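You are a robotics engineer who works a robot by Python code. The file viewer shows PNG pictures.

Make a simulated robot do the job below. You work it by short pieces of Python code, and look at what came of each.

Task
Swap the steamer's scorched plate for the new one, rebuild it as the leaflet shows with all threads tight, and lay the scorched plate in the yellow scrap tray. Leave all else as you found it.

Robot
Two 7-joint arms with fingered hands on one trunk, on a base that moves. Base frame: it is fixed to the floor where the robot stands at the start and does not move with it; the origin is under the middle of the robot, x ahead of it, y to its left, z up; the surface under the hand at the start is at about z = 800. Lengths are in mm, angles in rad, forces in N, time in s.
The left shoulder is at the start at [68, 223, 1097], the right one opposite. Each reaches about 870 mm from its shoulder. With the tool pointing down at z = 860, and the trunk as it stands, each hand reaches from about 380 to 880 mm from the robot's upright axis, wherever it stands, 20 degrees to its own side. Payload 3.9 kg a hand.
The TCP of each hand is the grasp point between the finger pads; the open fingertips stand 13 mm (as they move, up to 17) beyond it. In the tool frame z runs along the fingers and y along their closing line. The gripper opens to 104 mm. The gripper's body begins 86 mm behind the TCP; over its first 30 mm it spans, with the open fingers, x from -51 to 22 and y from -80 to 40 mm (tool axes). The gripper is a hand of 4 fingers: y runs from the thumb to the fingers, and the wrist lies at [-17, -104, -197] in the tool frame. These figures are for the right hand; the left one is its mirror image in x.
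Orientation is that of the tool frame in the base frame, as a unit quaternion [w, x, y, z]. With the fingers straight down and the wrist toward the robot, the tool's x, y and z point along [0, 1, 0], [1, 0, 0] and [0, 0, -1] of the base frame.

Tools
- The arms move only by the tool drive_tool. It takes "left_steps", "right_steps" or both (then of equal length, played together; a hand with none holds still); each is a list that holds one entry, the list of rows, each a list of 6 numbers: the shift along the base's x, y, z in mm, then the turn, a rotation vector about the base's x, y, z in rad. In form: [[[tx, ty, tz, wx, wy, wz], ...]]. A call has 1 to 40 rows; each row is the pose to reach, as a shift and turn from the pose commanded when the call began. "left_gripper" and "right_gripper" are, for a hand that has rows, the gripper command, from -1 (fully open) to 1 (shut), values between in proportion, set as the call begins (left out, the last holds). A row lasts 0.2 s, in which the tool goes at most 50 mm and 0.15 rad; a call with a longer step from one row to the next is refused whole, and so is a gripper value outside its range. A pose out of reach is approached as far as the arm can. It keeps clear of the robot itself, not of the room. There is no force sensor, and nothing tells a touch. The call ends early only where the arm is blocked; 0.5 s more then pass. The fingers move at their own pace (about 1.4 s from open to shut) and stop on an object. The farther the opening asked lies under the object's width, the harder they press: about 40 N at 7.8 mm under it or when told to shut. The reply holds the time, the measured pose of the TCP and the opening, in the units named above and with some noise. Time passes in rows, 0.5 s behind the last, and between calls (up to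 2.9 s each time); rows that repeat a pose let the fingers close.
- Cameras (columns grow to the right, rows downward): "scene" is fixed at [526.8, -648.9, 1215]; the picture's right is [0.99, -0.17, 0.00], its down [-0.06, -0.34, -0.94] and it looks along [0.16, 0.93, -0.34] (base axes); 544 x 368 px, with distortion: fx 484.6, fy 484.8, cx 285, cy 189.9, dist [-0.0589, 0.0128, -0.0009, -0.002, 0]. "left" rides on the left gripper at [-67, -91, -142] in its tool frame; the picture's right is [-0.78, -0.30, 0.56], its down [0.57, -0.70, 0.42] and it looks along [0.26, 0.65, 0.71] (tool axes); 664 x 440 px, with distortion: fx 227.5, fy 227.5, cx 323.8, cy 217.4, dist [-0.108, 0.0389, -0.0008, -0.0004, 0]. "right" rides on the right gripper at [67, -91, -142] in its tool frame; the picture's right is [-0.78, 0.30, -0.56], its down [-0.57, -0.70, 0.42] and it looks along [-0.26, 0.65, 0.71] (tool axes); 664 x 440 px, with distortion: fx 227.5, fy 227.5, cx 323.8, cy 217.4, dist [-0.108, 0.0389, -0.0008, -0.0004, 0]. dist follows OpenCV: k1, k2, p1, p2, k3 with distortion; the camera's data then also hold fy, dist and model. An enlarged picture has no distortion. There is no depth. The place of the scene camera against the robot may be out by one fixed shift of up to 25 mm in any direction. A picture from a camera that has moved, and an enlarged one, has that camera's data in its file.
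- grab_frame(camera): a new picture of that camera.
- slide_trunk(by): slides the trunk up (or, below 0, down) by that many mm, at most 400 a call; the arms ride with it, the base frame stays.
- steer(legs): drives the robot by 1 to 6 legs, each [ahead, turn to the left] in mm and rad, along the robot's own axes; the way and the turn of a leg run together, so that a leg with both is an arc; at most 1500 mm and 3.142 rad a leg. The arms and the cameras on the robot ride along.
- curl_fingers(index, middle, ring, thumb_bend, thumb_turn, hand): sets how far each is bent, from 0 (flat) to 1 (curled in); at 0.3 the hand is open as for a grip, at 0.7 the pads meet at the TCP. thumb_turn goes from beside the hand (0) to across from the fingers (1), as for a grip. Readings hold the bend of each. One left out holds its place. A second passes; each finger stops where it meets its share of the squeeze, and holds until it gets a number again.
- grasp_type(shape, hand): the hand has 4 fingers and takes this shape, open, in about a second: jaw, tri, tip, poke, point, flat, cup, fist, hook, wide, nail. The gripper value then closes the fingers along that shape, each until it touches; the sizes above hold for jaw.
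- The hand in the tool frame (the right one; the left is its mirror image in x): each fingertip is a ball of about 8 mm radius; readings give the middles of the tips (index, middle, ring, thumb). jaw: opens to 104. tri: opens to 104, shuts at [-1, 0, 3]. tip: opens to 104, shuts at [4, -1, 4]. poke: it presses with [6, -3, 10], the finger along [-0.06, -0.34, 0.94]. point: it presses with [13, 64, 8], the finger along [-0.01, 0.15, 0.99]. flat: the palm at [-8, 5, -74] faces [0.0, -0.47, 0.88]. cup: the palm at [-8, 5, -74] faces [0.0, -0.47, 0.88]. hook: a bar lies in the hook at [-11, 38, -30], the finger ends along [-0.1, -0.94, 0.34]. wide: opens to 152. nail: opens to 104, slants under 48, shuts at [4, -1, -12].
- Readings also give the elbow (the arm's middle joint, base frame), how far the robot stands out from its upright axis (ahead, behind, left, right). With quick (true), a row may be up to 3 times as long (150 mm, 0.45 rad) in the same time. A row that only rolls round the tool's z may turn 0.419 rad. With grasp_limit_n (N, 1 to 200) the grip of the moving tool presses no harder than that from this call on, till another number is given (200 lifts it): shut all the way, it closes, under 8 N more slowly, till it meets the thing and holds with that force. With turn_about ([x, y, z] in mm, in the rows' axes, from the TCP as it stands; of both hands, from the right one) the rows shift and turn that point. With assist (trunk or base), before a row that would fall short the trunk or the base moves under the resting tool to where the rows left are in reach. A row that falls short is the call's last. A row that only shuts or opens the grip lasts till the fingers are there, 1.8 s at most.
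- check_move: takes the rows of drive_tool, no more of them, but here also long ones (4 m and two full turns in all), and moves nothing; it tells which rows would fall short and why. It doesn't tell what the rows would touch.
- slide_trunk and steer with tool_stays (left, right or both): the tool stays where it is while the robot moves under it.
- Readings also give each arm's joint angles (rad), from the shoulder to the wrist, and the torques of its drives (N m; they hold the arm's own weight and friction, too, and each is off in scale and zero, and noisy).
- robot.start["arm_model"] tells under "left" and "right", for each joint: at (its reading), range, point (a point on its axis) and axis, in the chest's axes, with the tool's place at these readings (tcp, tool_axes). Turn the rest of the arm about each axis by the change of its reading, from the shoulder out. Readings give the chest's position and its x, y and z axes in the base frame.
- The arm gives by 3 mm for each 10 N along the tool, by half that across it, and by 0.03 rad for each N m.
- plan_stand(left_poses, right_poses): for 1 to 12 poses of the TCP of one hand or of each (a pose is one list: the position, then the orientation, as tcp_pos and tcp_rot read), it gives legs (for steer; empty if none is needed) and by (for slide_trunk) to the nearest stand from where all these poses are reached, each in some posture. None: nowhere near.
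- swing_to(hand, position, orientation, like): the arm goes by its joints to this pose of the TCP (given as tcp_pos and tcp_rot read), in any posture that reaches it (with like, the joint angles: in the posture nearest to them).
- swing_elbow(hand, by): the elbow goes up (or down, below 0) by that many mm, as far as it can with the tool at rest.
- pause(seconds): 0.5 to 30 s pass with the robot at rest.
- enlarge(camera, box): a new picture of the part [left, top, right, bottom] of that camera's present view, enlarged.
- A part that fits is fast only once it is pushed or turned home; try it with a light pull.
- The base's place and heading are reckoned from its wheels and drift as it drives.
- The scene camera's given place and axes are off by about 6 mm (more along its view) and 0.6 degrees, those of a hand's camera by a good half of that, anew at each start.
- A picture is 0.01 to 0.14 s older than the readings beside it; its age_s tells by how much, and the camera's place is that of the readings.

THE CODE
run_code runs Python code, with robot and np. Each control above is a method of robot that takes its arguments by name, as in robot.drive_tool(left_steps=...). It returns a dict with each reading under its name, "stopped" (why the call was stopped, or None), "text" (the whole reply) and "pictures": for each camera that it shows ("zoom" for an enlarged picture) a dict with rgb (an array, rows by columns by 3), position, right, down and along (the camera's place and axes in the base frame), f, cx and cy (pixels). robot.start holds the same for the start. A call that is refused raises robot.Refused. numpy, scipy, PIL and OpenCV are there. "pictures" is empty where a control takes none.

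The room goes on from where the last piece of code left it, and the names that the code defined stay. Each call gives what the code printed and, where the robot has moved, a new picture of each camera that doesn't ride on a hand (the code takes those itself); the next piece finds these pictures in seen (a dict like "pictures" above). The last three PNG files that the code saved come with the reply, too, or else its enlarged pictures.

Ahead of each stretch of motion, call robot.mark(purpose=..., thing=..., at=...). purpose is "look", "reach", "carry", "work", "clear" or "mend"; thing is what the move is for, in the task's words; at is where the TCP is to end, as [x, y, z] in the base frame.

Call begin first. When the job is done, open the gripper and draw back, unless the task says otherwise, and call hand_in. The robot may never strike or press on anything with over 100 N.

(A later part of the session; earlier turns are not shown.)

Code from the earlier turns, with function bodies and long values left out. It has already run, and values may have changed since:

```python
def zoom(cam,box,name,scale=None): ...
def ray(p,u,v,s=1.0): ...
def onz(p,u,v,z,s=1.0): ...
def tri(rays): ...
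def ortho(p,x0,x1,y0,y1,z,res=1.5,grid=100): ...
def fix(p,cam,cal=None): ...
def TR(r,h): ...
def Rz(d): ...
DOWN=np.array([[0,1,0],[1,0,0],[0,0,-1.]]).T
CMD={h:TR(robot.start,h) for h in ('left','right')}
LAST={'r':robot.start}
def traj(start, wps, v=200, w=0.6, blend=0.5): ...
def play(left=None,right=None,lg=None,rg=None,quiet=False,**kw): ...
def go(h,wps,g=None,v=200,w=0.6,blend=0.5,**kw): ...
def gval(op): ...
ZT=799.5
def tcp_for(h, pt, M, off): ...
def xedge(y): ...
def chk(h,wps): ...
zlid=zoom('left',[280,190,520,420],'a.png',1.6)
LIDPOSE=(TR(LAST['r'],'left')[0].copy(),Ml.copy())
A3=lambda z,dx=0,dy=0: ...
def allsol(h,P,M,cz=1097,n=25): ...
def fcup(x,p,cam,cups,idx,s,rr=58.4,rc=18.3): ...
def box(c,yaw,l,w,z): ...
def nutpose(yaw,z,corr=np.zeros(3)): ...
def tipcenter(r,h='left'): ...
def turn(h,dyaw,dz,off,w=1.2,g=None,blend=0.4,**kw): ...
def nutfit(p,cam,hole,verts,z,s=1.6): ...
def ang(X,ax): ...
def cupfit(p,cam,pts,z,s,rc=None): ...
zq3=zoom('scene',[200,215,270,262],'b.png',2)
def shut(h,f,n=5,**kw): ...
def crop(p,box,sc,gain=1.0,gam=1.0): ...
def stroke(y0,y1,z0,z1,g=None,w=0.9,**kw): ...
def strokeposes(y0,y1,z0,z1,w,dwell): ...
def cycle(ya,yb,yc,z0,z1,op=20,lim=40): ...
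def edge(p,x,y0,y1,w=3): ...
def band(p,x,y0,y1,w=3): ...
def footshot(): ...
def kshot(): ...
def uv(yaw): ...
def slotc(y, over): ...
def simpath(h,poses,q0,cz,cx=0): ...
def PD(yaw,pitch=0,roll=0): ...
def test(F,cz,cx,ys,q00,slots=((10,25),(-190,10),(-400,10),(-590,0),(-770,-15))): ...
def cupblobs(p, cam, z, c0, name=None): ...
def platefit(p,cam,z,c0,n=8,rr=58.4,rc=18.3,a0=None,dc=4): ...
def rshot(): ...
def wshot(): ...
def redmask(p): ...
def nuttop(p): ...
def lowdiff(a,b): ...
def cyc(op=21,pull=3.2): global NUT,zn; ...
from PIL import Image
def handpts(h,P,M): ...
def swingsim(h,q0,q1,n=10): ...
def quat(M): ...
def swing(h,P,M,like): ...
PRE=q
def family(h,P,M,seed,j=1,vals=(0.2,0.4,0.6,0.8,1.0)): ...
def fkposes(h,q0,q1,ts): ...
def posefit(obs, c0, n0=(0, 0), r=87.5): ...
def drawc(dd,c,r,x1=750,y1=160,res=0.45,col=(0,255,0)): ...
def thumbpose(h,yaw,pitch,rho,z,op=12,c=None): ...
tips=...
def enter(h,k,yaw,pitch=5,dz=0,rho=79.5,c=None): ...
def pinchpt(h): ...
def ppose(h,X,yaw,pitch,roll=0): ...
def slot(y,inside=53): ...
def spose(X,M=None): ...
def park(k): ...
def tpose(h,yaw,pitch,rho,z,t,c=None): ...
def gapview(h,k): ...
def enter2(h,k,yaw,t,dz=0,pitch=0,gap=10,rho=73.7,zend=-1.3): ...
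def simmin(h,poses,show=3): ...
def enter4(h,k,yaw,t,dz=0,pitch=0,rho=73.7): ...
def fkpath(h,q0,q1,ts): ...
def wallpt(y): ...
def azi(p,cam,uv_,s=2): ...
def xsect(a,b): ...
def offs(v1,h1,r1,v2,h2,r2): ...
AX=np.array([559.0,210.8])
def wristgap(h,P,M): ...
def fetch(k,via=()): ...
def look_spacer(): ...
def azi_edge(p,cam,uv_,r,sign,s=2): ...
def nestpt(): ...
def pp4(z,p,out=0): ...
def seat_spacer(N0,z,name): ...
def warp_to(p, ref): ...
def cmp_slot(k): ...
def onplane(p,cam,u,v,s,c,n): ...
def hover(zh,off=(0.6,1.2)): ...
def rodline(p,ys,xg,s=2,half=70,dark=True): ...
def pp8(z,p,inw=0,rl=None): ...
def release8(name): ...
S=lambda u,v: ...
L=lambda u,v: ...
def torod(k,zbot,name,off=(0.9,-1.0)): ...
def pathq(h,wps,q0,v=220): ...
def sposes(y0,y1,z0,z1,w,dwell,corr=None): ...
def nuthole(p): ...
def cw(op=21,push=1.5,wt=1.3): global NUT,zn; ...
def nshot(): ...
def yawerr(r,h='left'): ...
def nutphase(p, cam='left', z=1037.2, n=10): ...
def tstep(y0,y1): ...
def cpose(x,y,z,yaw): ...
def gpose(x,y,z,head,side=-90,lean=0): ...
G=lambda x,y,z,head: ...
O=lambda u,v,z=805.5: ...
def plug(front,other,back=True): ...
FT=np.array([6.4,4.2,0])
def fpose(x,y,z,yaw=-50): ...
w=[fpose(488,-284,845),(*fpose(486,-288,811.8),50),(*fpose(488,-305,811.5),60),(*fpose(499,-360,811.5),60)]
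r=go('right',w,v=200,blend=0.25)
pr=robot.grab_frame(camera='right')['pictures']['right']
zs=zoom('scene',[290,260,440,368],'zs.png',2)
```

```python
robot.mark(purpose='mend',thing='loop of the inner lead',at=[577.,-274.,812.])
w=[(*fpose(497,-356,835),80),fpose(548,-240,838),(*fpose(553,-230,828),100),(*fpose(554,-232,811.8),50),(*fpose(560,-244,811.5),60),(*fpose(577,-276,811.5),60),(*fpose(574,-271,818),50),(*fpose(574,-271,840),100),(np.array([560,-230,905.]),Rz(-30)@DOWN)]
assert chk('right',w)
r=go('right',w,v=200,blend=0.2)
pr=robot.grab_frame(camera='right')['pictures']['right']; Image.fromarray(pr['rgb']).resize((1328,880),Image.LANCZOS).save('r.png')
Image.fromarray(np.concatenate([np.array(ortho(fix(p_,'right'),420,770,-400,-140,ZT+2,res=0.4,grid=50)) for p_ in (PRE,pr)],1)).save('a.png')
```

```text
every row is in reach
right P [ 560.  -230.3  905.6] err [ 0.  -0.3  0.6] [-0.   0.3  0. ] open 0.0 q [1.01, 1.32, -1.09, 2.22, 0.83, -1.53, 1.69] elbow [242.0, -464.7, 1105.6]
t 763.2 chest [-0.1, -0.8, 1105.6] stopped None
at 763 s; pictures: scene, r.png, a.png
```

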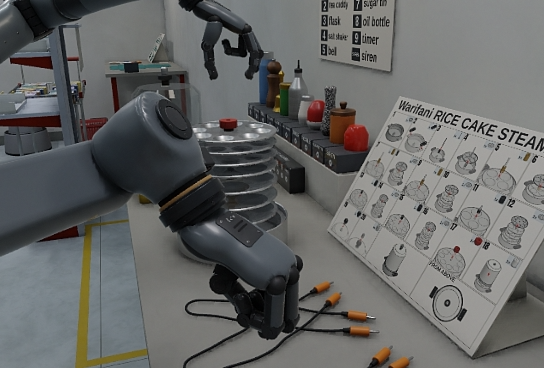

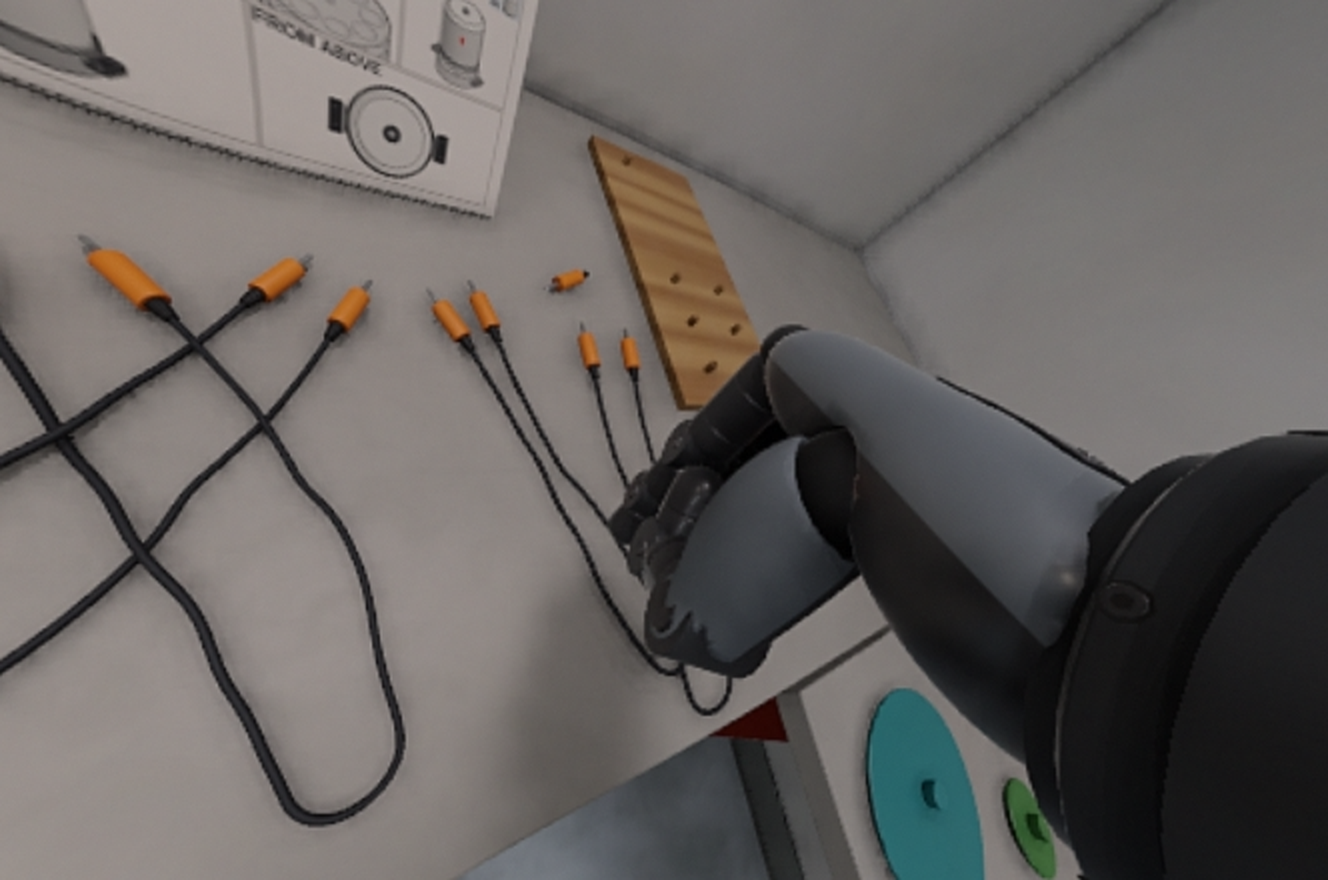

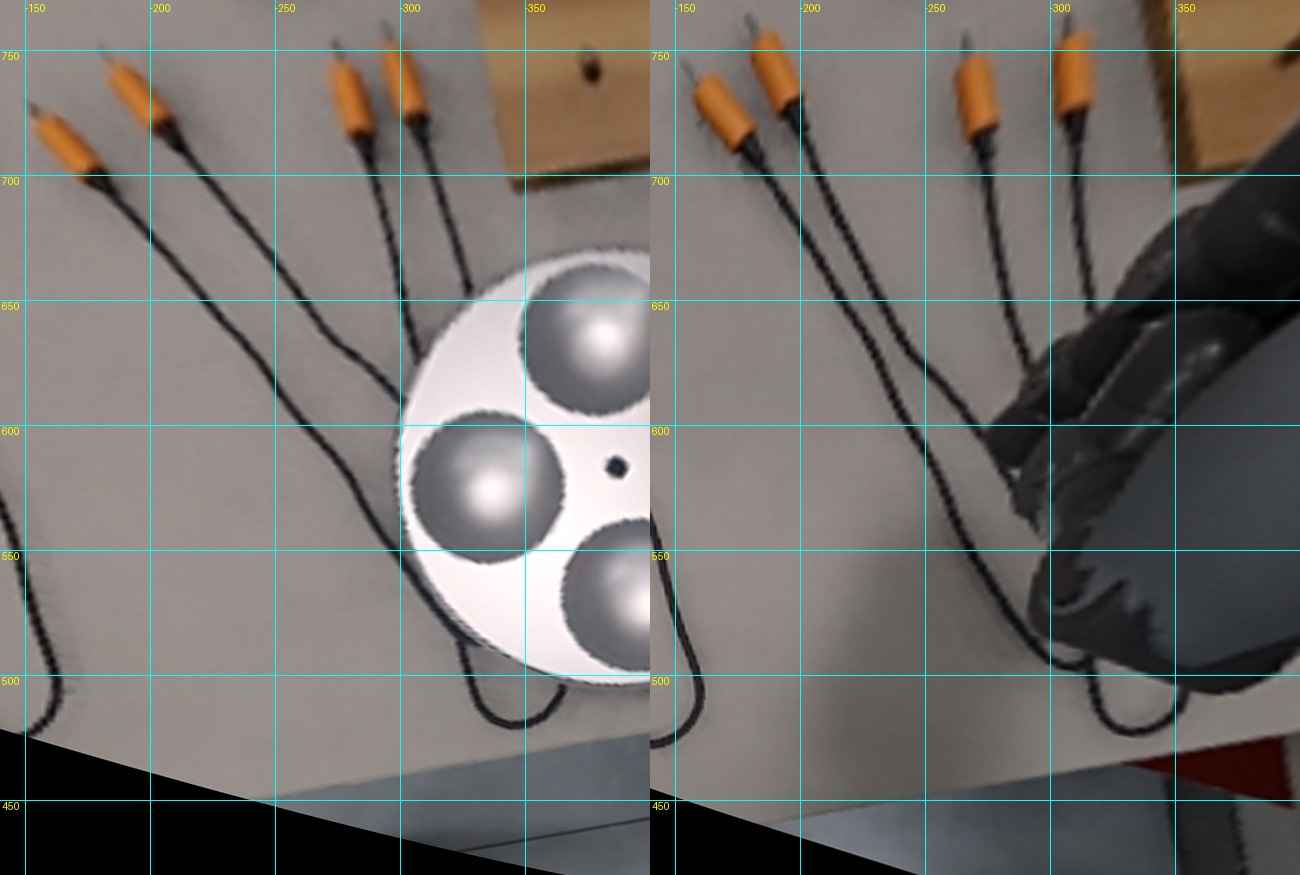

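```python
robot.mark(purpose='clear',thing='leads',at=[440.,-335.,980.])
w=[(np.array([440,-335,980.]),Rz(0)@DOWN)]; assert chk('right',w)
r=go('right',w,v=200)
PL,ML=LIDPOSE
robot.mark(purpose='reach',thing='steamer lid knob',at=[*map(float,PL)])
w=[(np.array([520,520,1150.]),Rz(22)@DOWN),(PL+[0,-10,85],ML),(PL+[0,0,45],ML,90)]
assert chk('left',w+[(PL,ML)])
r=go('left',w,g=gval(66),v=230); print(r['left_fingertips'])
zq=zoom('scene',[110,50,230,170],'b.png',2); zk=zoom('left',[250,170,520,420],'a.png',2)
pr=robot.grab_frame(camera='right')['pictures']['right']
Image.fromarray(np.concatenate([np.array(ortho(fix(p_,'right'),420,770,-400,-140,ZT+2,res=0.5,grid=50)) for p_ in (PRE,pr)],1)).save('c.png')
```

```text
every row is in reach
right P [ 440.  -334.9  979.7] err [ 0.   0.1 -0.3] [-0.2 -0.3  0.2] open 0.0 q [-0.24, 1.25, 0.48, 2.51, 1.15, -1.47, 0.7] elbow [54.2, -499.3, 1023.2]
t 765.8 chest [-0.5, 0.0, 1102.0] stopped None
every row is in reach
left P [ 415.3  809.2 1097.6] err [ 0.  -0.6 -0.2] [-0.1 -0.  -0.2] open 66.1 q [1.26, 1.95, -1.24, 1.07, 1.64, -1.14, 0.36] elbow [99.3, 492.4, 1212.6]
t 769.5 chest [-0.5, 0.2, 1102.0] stopped None
[[-9.8, 39.4, 3.8], [10.4, 40.4, 4.5], [29.9, -7.5, -54.3], [1.1, -42.6, 3.9]]
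3.06 times; it has an f, cx and cy of its own (371, 544, 3)
1.64 times; it has an f, cx and cy of its own (441, 664, 3)
at 770 s; pictures: scene, b.png, a.png, c.png
```

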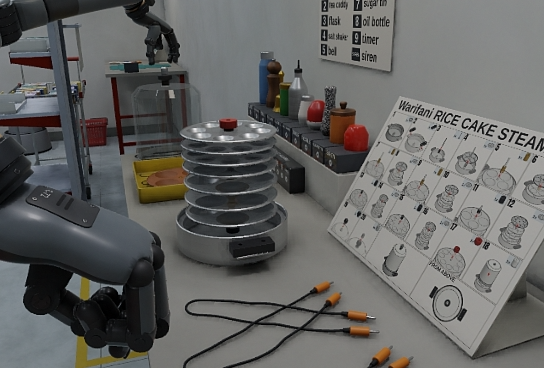

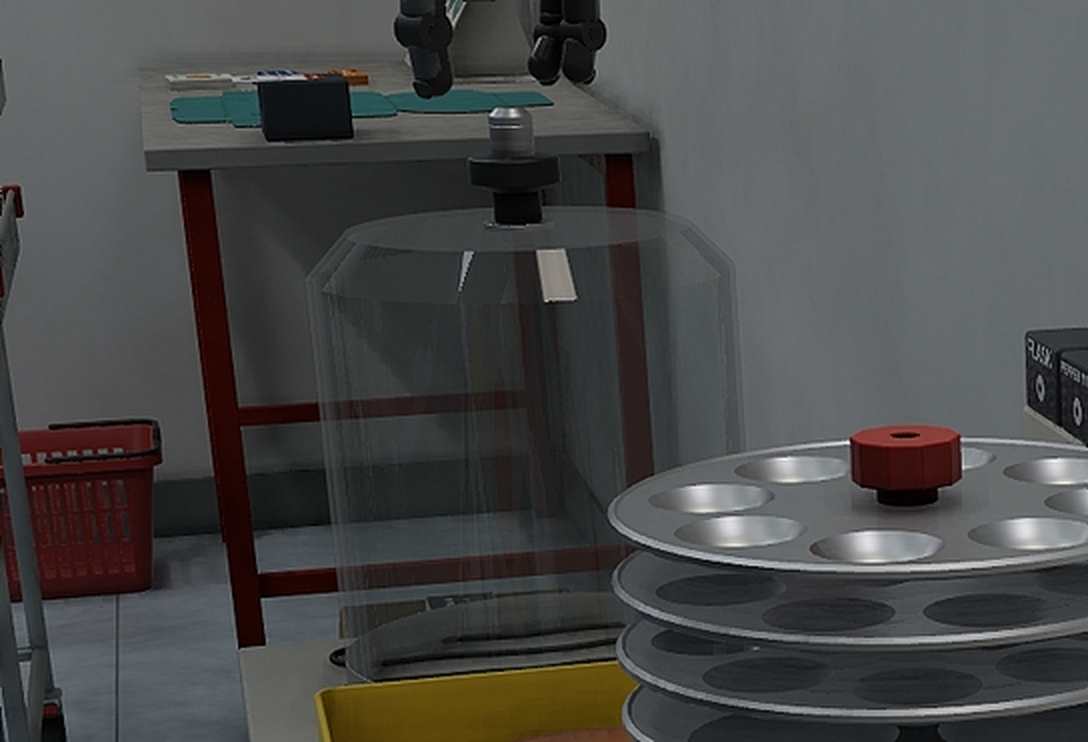

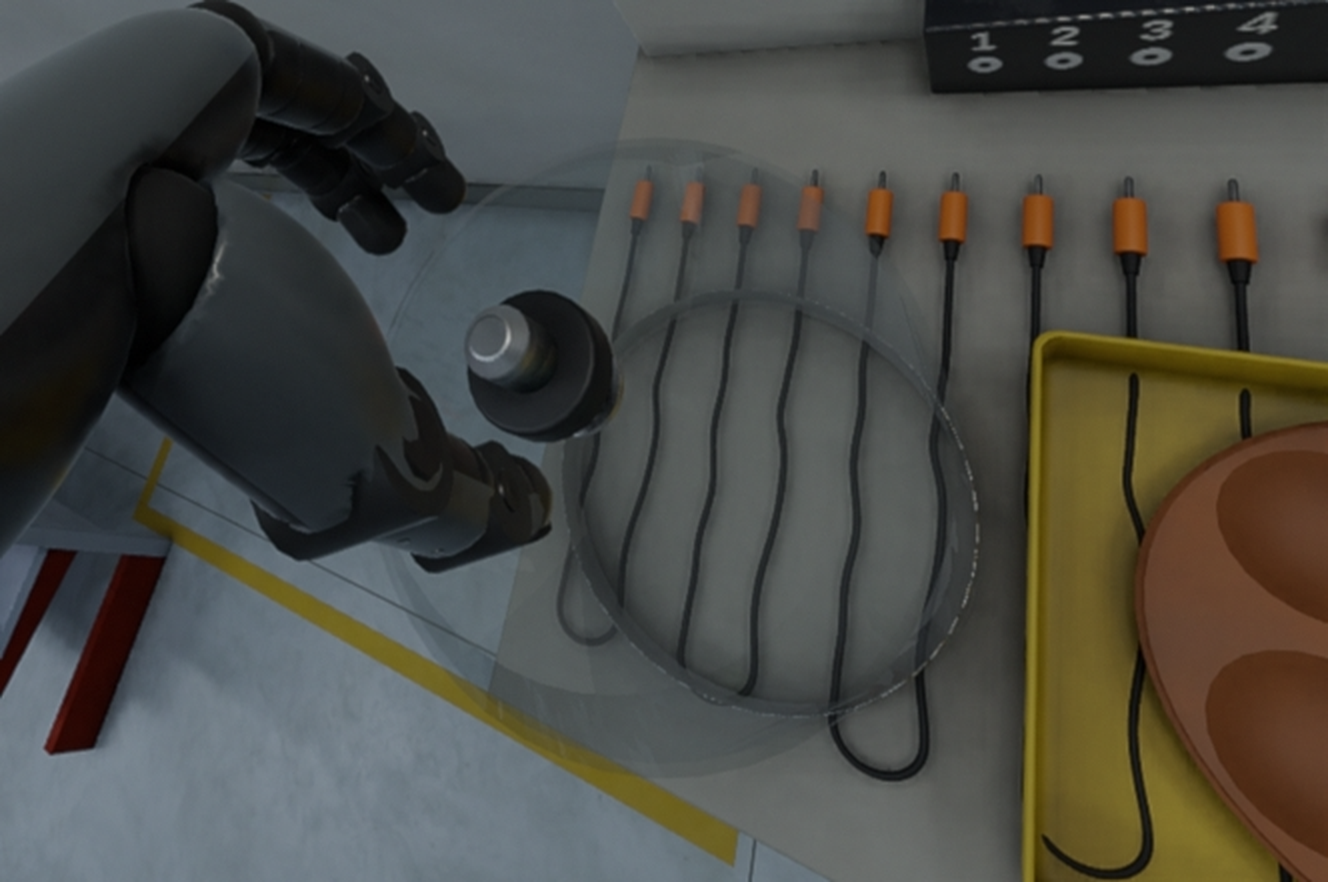

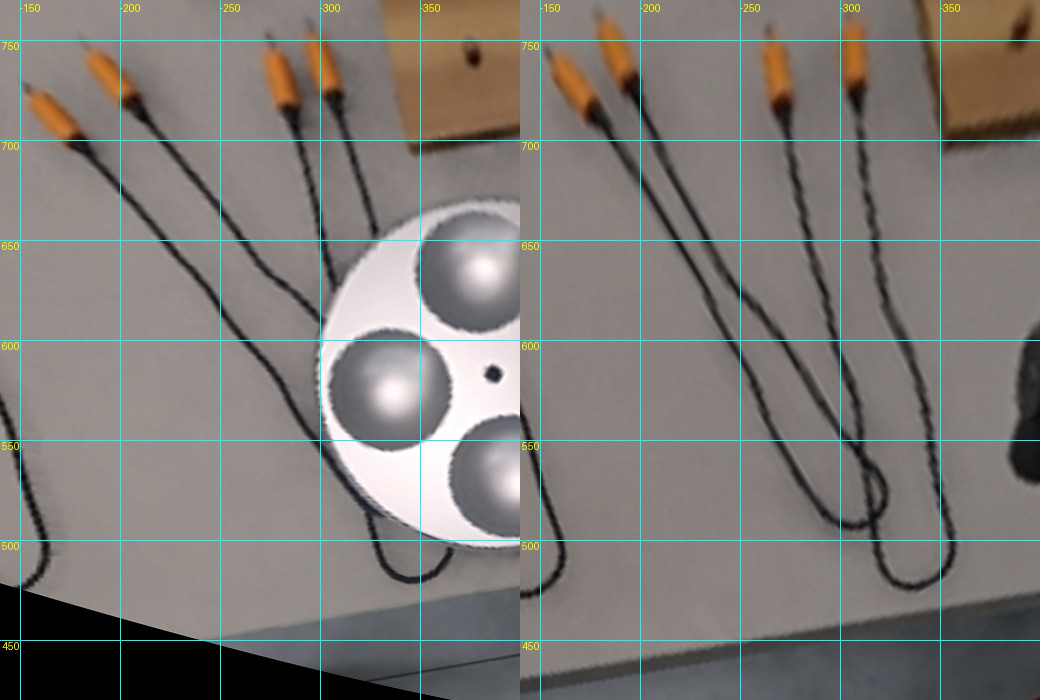

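```python
Wt,e=tri([ray(fix(zq,'scene'),510,110,2),ray(fix(zk,'left'),493,335,2)]); print(Wt,e)
Image.fromarray(zlid['rgb']).resize((1328,882),Image.LANCZOS).save('b.png')
zk2=zoom('left',[330,230,410,310],'a.png',2)
print(np.array(zlid['position']),PL+ML@[-67,-91,-142])
```

```text
[ 419.56  813.   1074.84] [1.6, 1.6]
5.30 times; it has an f, cx and cy of its own (441, 664, 3)
[ 407.   698.6 1195.5] [ 405.87  698.44 1195.79]
at 770 s; pictures: b.png, a.png
```

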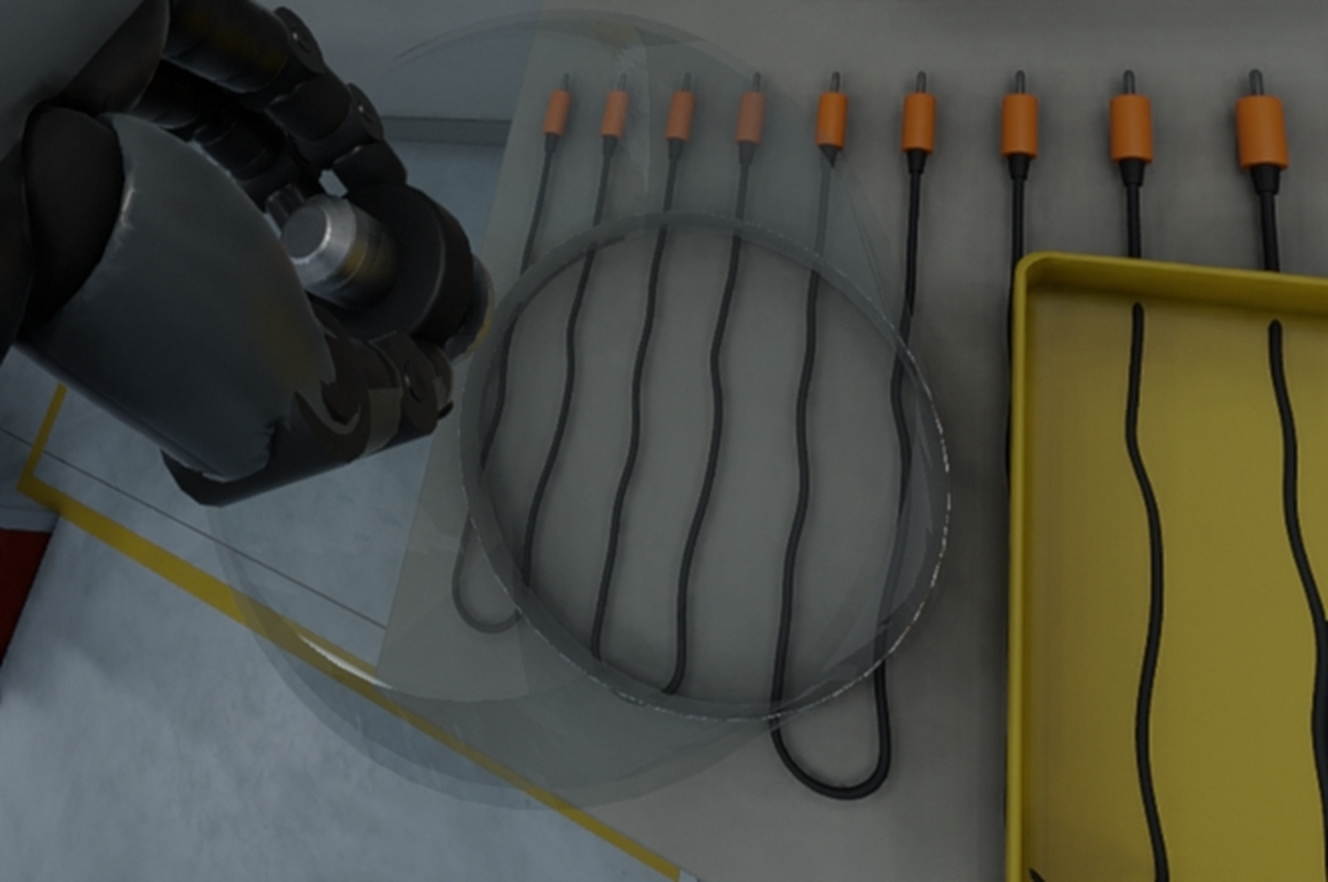

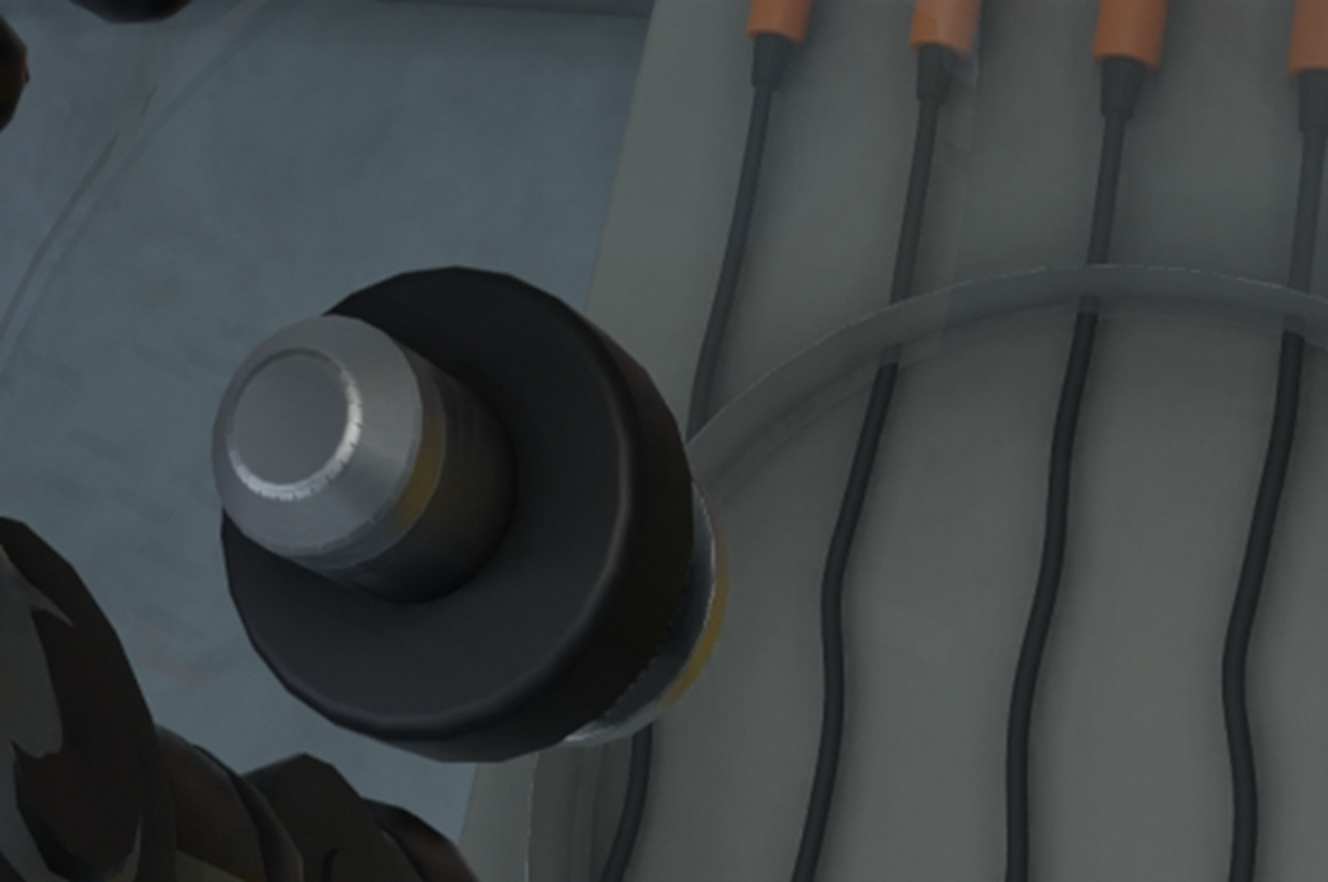

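```python
a=onz(fix(zlid,'left'),304,232,1075.3,2); b=onz(fix(zk2,'left'),294,423,1075.3,2); print(a,b,b-a, tri([ray(fix(zlid,'left'),304,232,2),ray(fix(zk2,'left'),294,423,2)]))
print('whistle in tool then',ML.T@(a-PL))
```

```text
[ 417.65  814.61 1075.3 ] [ 416.94  813.05 1075.3 ] [-0.71 -1.56  0.  ] (array([ 416.88,  808.95, 1081.29]), [0.3, 0.3])
whistle in tool then [  0.86   5.25 -22.51]
at 770 s; pictures: none, as the robot has not moved
```

```python
PG=PL+[0.3,0.2,-0.5]
r=go('left',[(PG,ML,50)],blend=0.3,quiet=True); print(TR(r,'left')[0])
r=shut('left',30,3)
zk=zoom('left',[280,190,520,420],'a0.png',1)
robot.mark(purpose='carry',thing='steamer lid',at=[*map(float,AX),1097.])
r=go('left',[(PG+[0,0,10],ML,25),(PG+[0,0,45],ML,70)],blend=0.3); print(r['left_fingertips'],r['left_joint torques'])
zk=zoom('left',[280,190,520,420],'a.png',2); zq=zoom('scene',[110,40,230,170],'b.png',2)
a=zlid['rgb'].mean(2); b=zk['rgb'].mean(2); Image.fromarray(np.clip(np.stack([a,b,b],2)**0.7*8,0,255).astype(np.uint8)).resize((1328,882),Image.LANCZOS).save('c.png')
```

```text
[ 415.4  810.4 1051.8]
shut left 27.2 [[-9.3, 24.2, 3.6], [11.0, 22.2, 4.3], [29.5, -6.1, -63.3], [0.2, -25.4, 3.0]] t 773.7
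1.78 times; it has an f, cx and cy of its own (441, 664, 3)
left P [ 415.7  809.1 1097. ] err [ 0.1 -0.9 -0.3] [-0.2  0.  -0. ] open 26.3 q [1.24, 1.95, -1.22, 1.08, 1.64, -1.14, 0.36] elbow [96.7, 493.7, 1209.0]
t 775.9 chest [0.5, 0.5, 1100.3] stopped None
[[-9.3, 24.2, 3.6], [11.0, 22.2, 4.3], [30.4, -4.6, -64.7], [1.1, -25.8, 2.9]] [8.71, 10.08, 6.29, -2.23, -1.77, 0.74, 0.02]
1.78 times; it has an f, cx and cy of its own (441, 664, 3)
2.82 times; it has an f, cx and cy of its own (371, 544, 3)
at 776 s; pictures: scene, a.png, b.png, c.png
```

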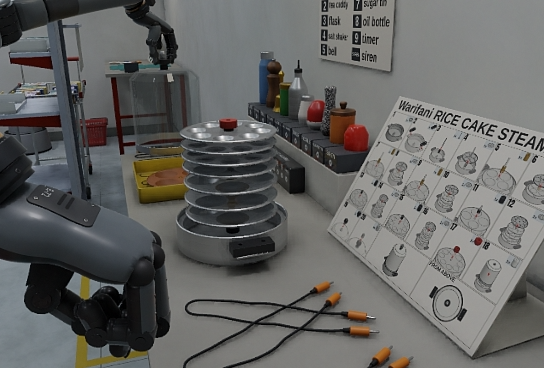

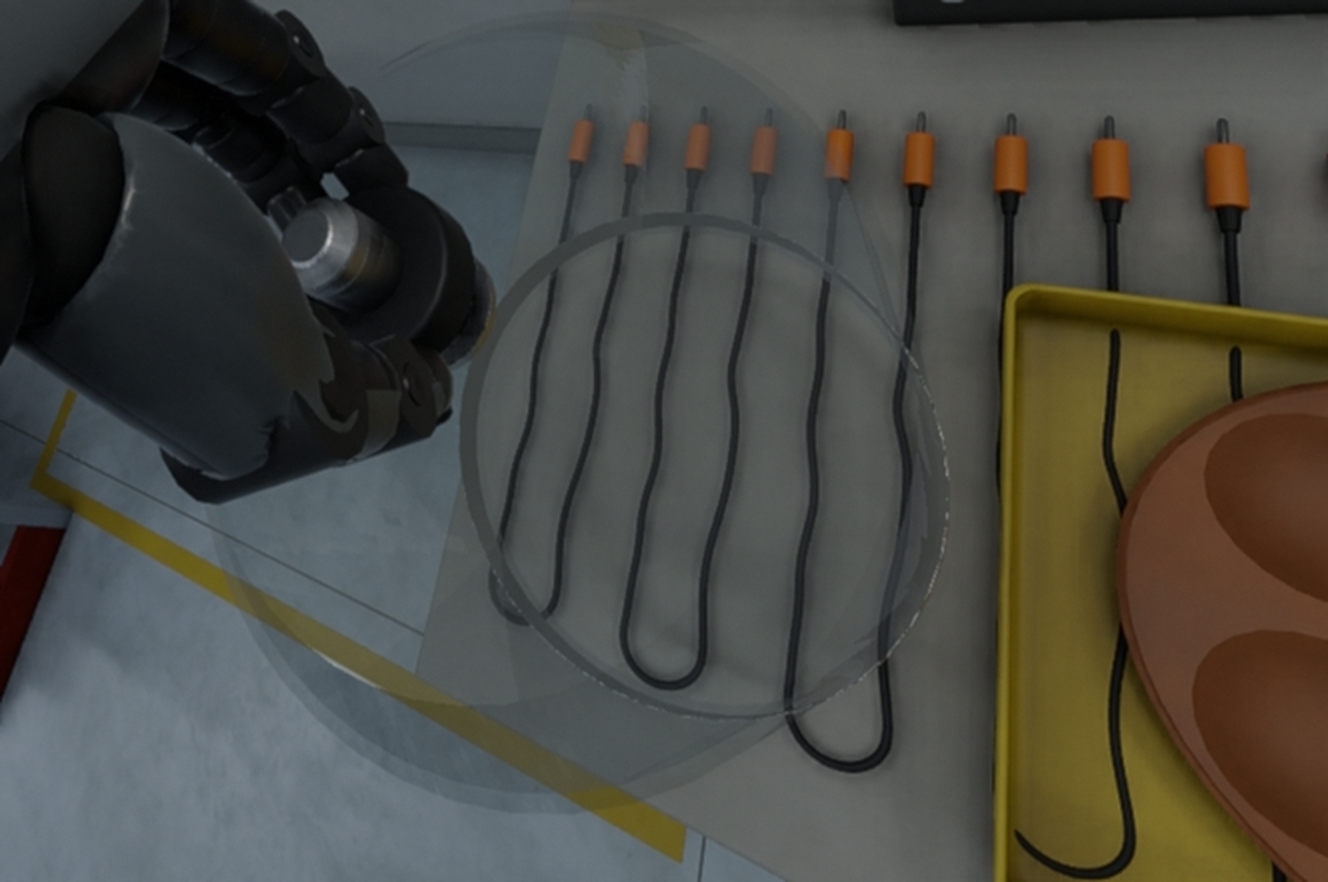

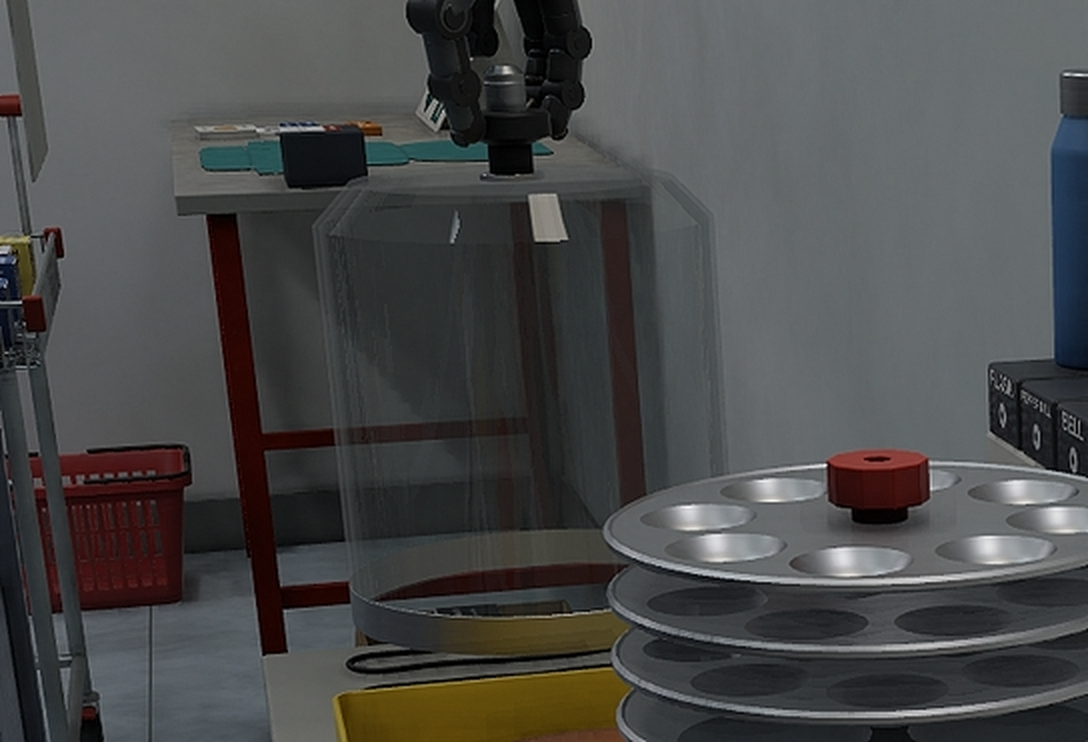

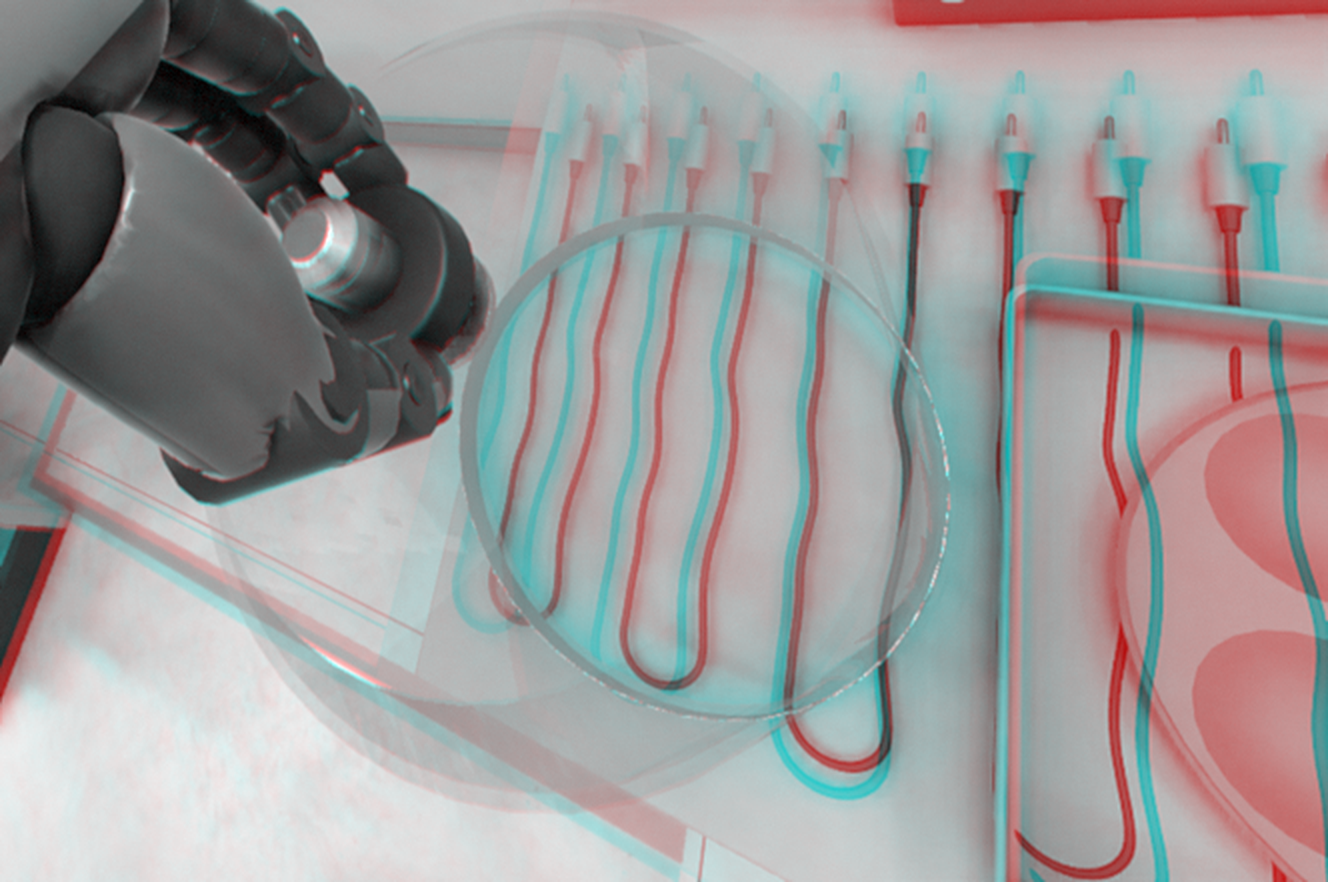

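```python
z1=zoom('scene',[160,105,300,200],'a.png',2); z2=zoom('scene',[160,180,300,275],'b.png',2)
for k,n_,rr,rc,z_ in ((7,8,58.4,18.3,z1),(6,8,58.4,18.3,z1),(5,8,58.4,18.3,z1),(4,4,50.3,30,z1),(3,4,50.3,30,z2),(2,4,50.3,30,z2)):
    pass
f5=footshot(); Image.fromarray(np.concatenate([crop(z,(150,30,420,200),2.0,2.5,0.8) for z in (zq3,f5)],1)).save('c.png')
```

```text
3.87 times; it has an f, cx and cy of its own (371, 544, 3)
3.87 times; it has an f, cx and cy of its own (371, 544, 3)
at 776 s; pictures: a.png, b.png, c.png
```

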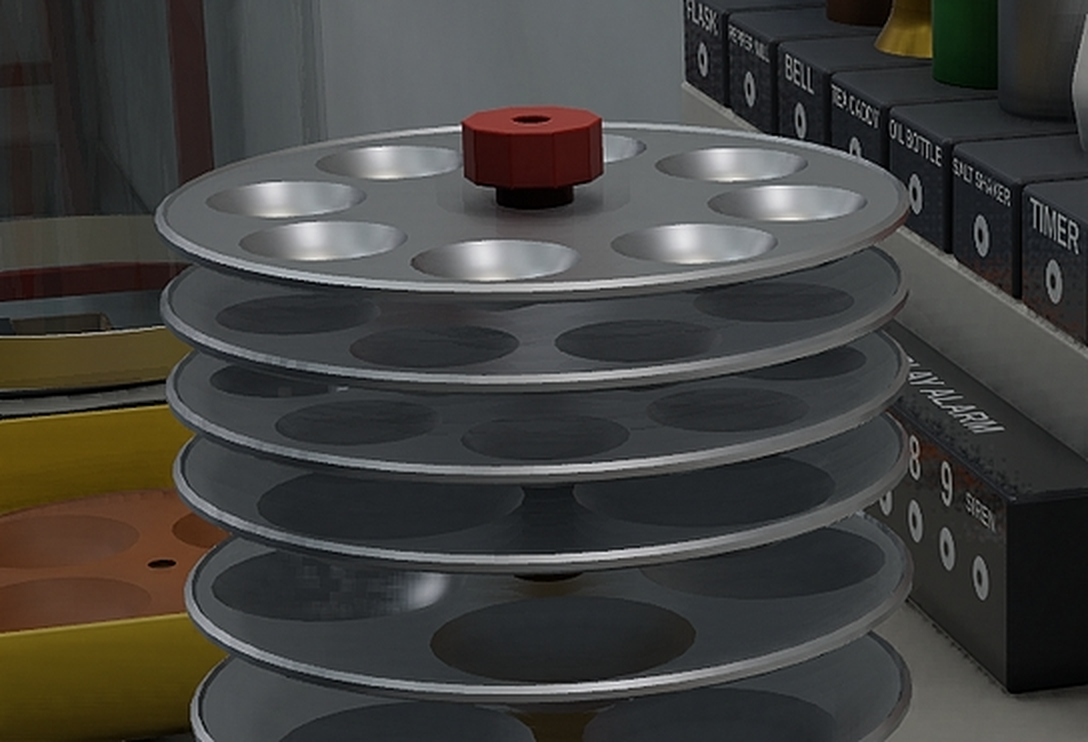

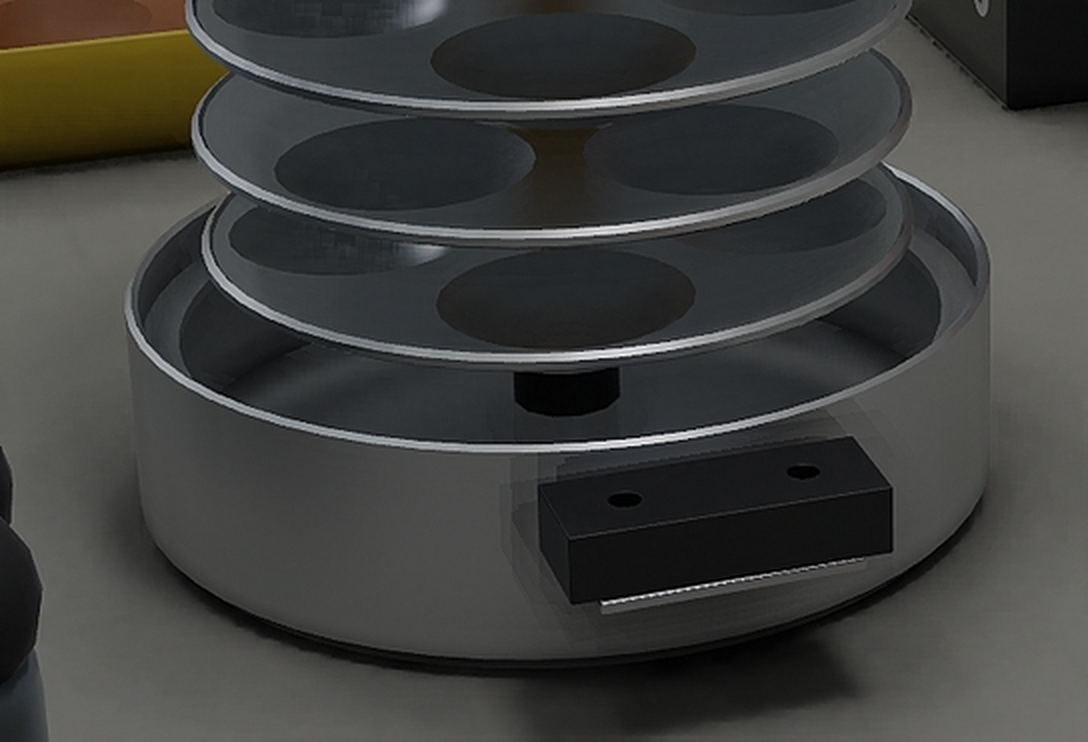

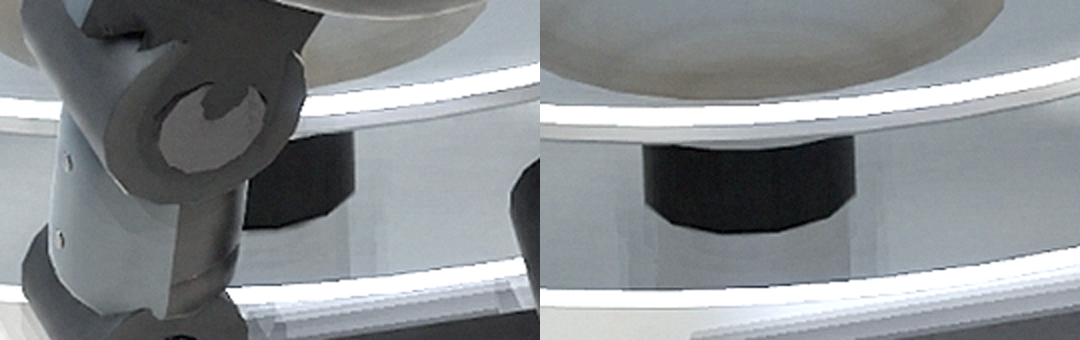

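```python
a=zoom('scene',[370,95,544,215],'a.png',2.4); b=zoom('scene',[325,180,460,290],'b.png',2.4); c=zoom('scene',[410,195,544,360],'c.png',2.4)
```

```text
3.03 times; it has an f, cx and cy of its own (371, 544, 3)
3.33 times; it has an f, cx and cy of its own (371, 544, 3)
2.19 times; it has an f, cx and cy of its own (371, 544, 3)
at 776 s; pictures: a.png, b.png, c.png
```

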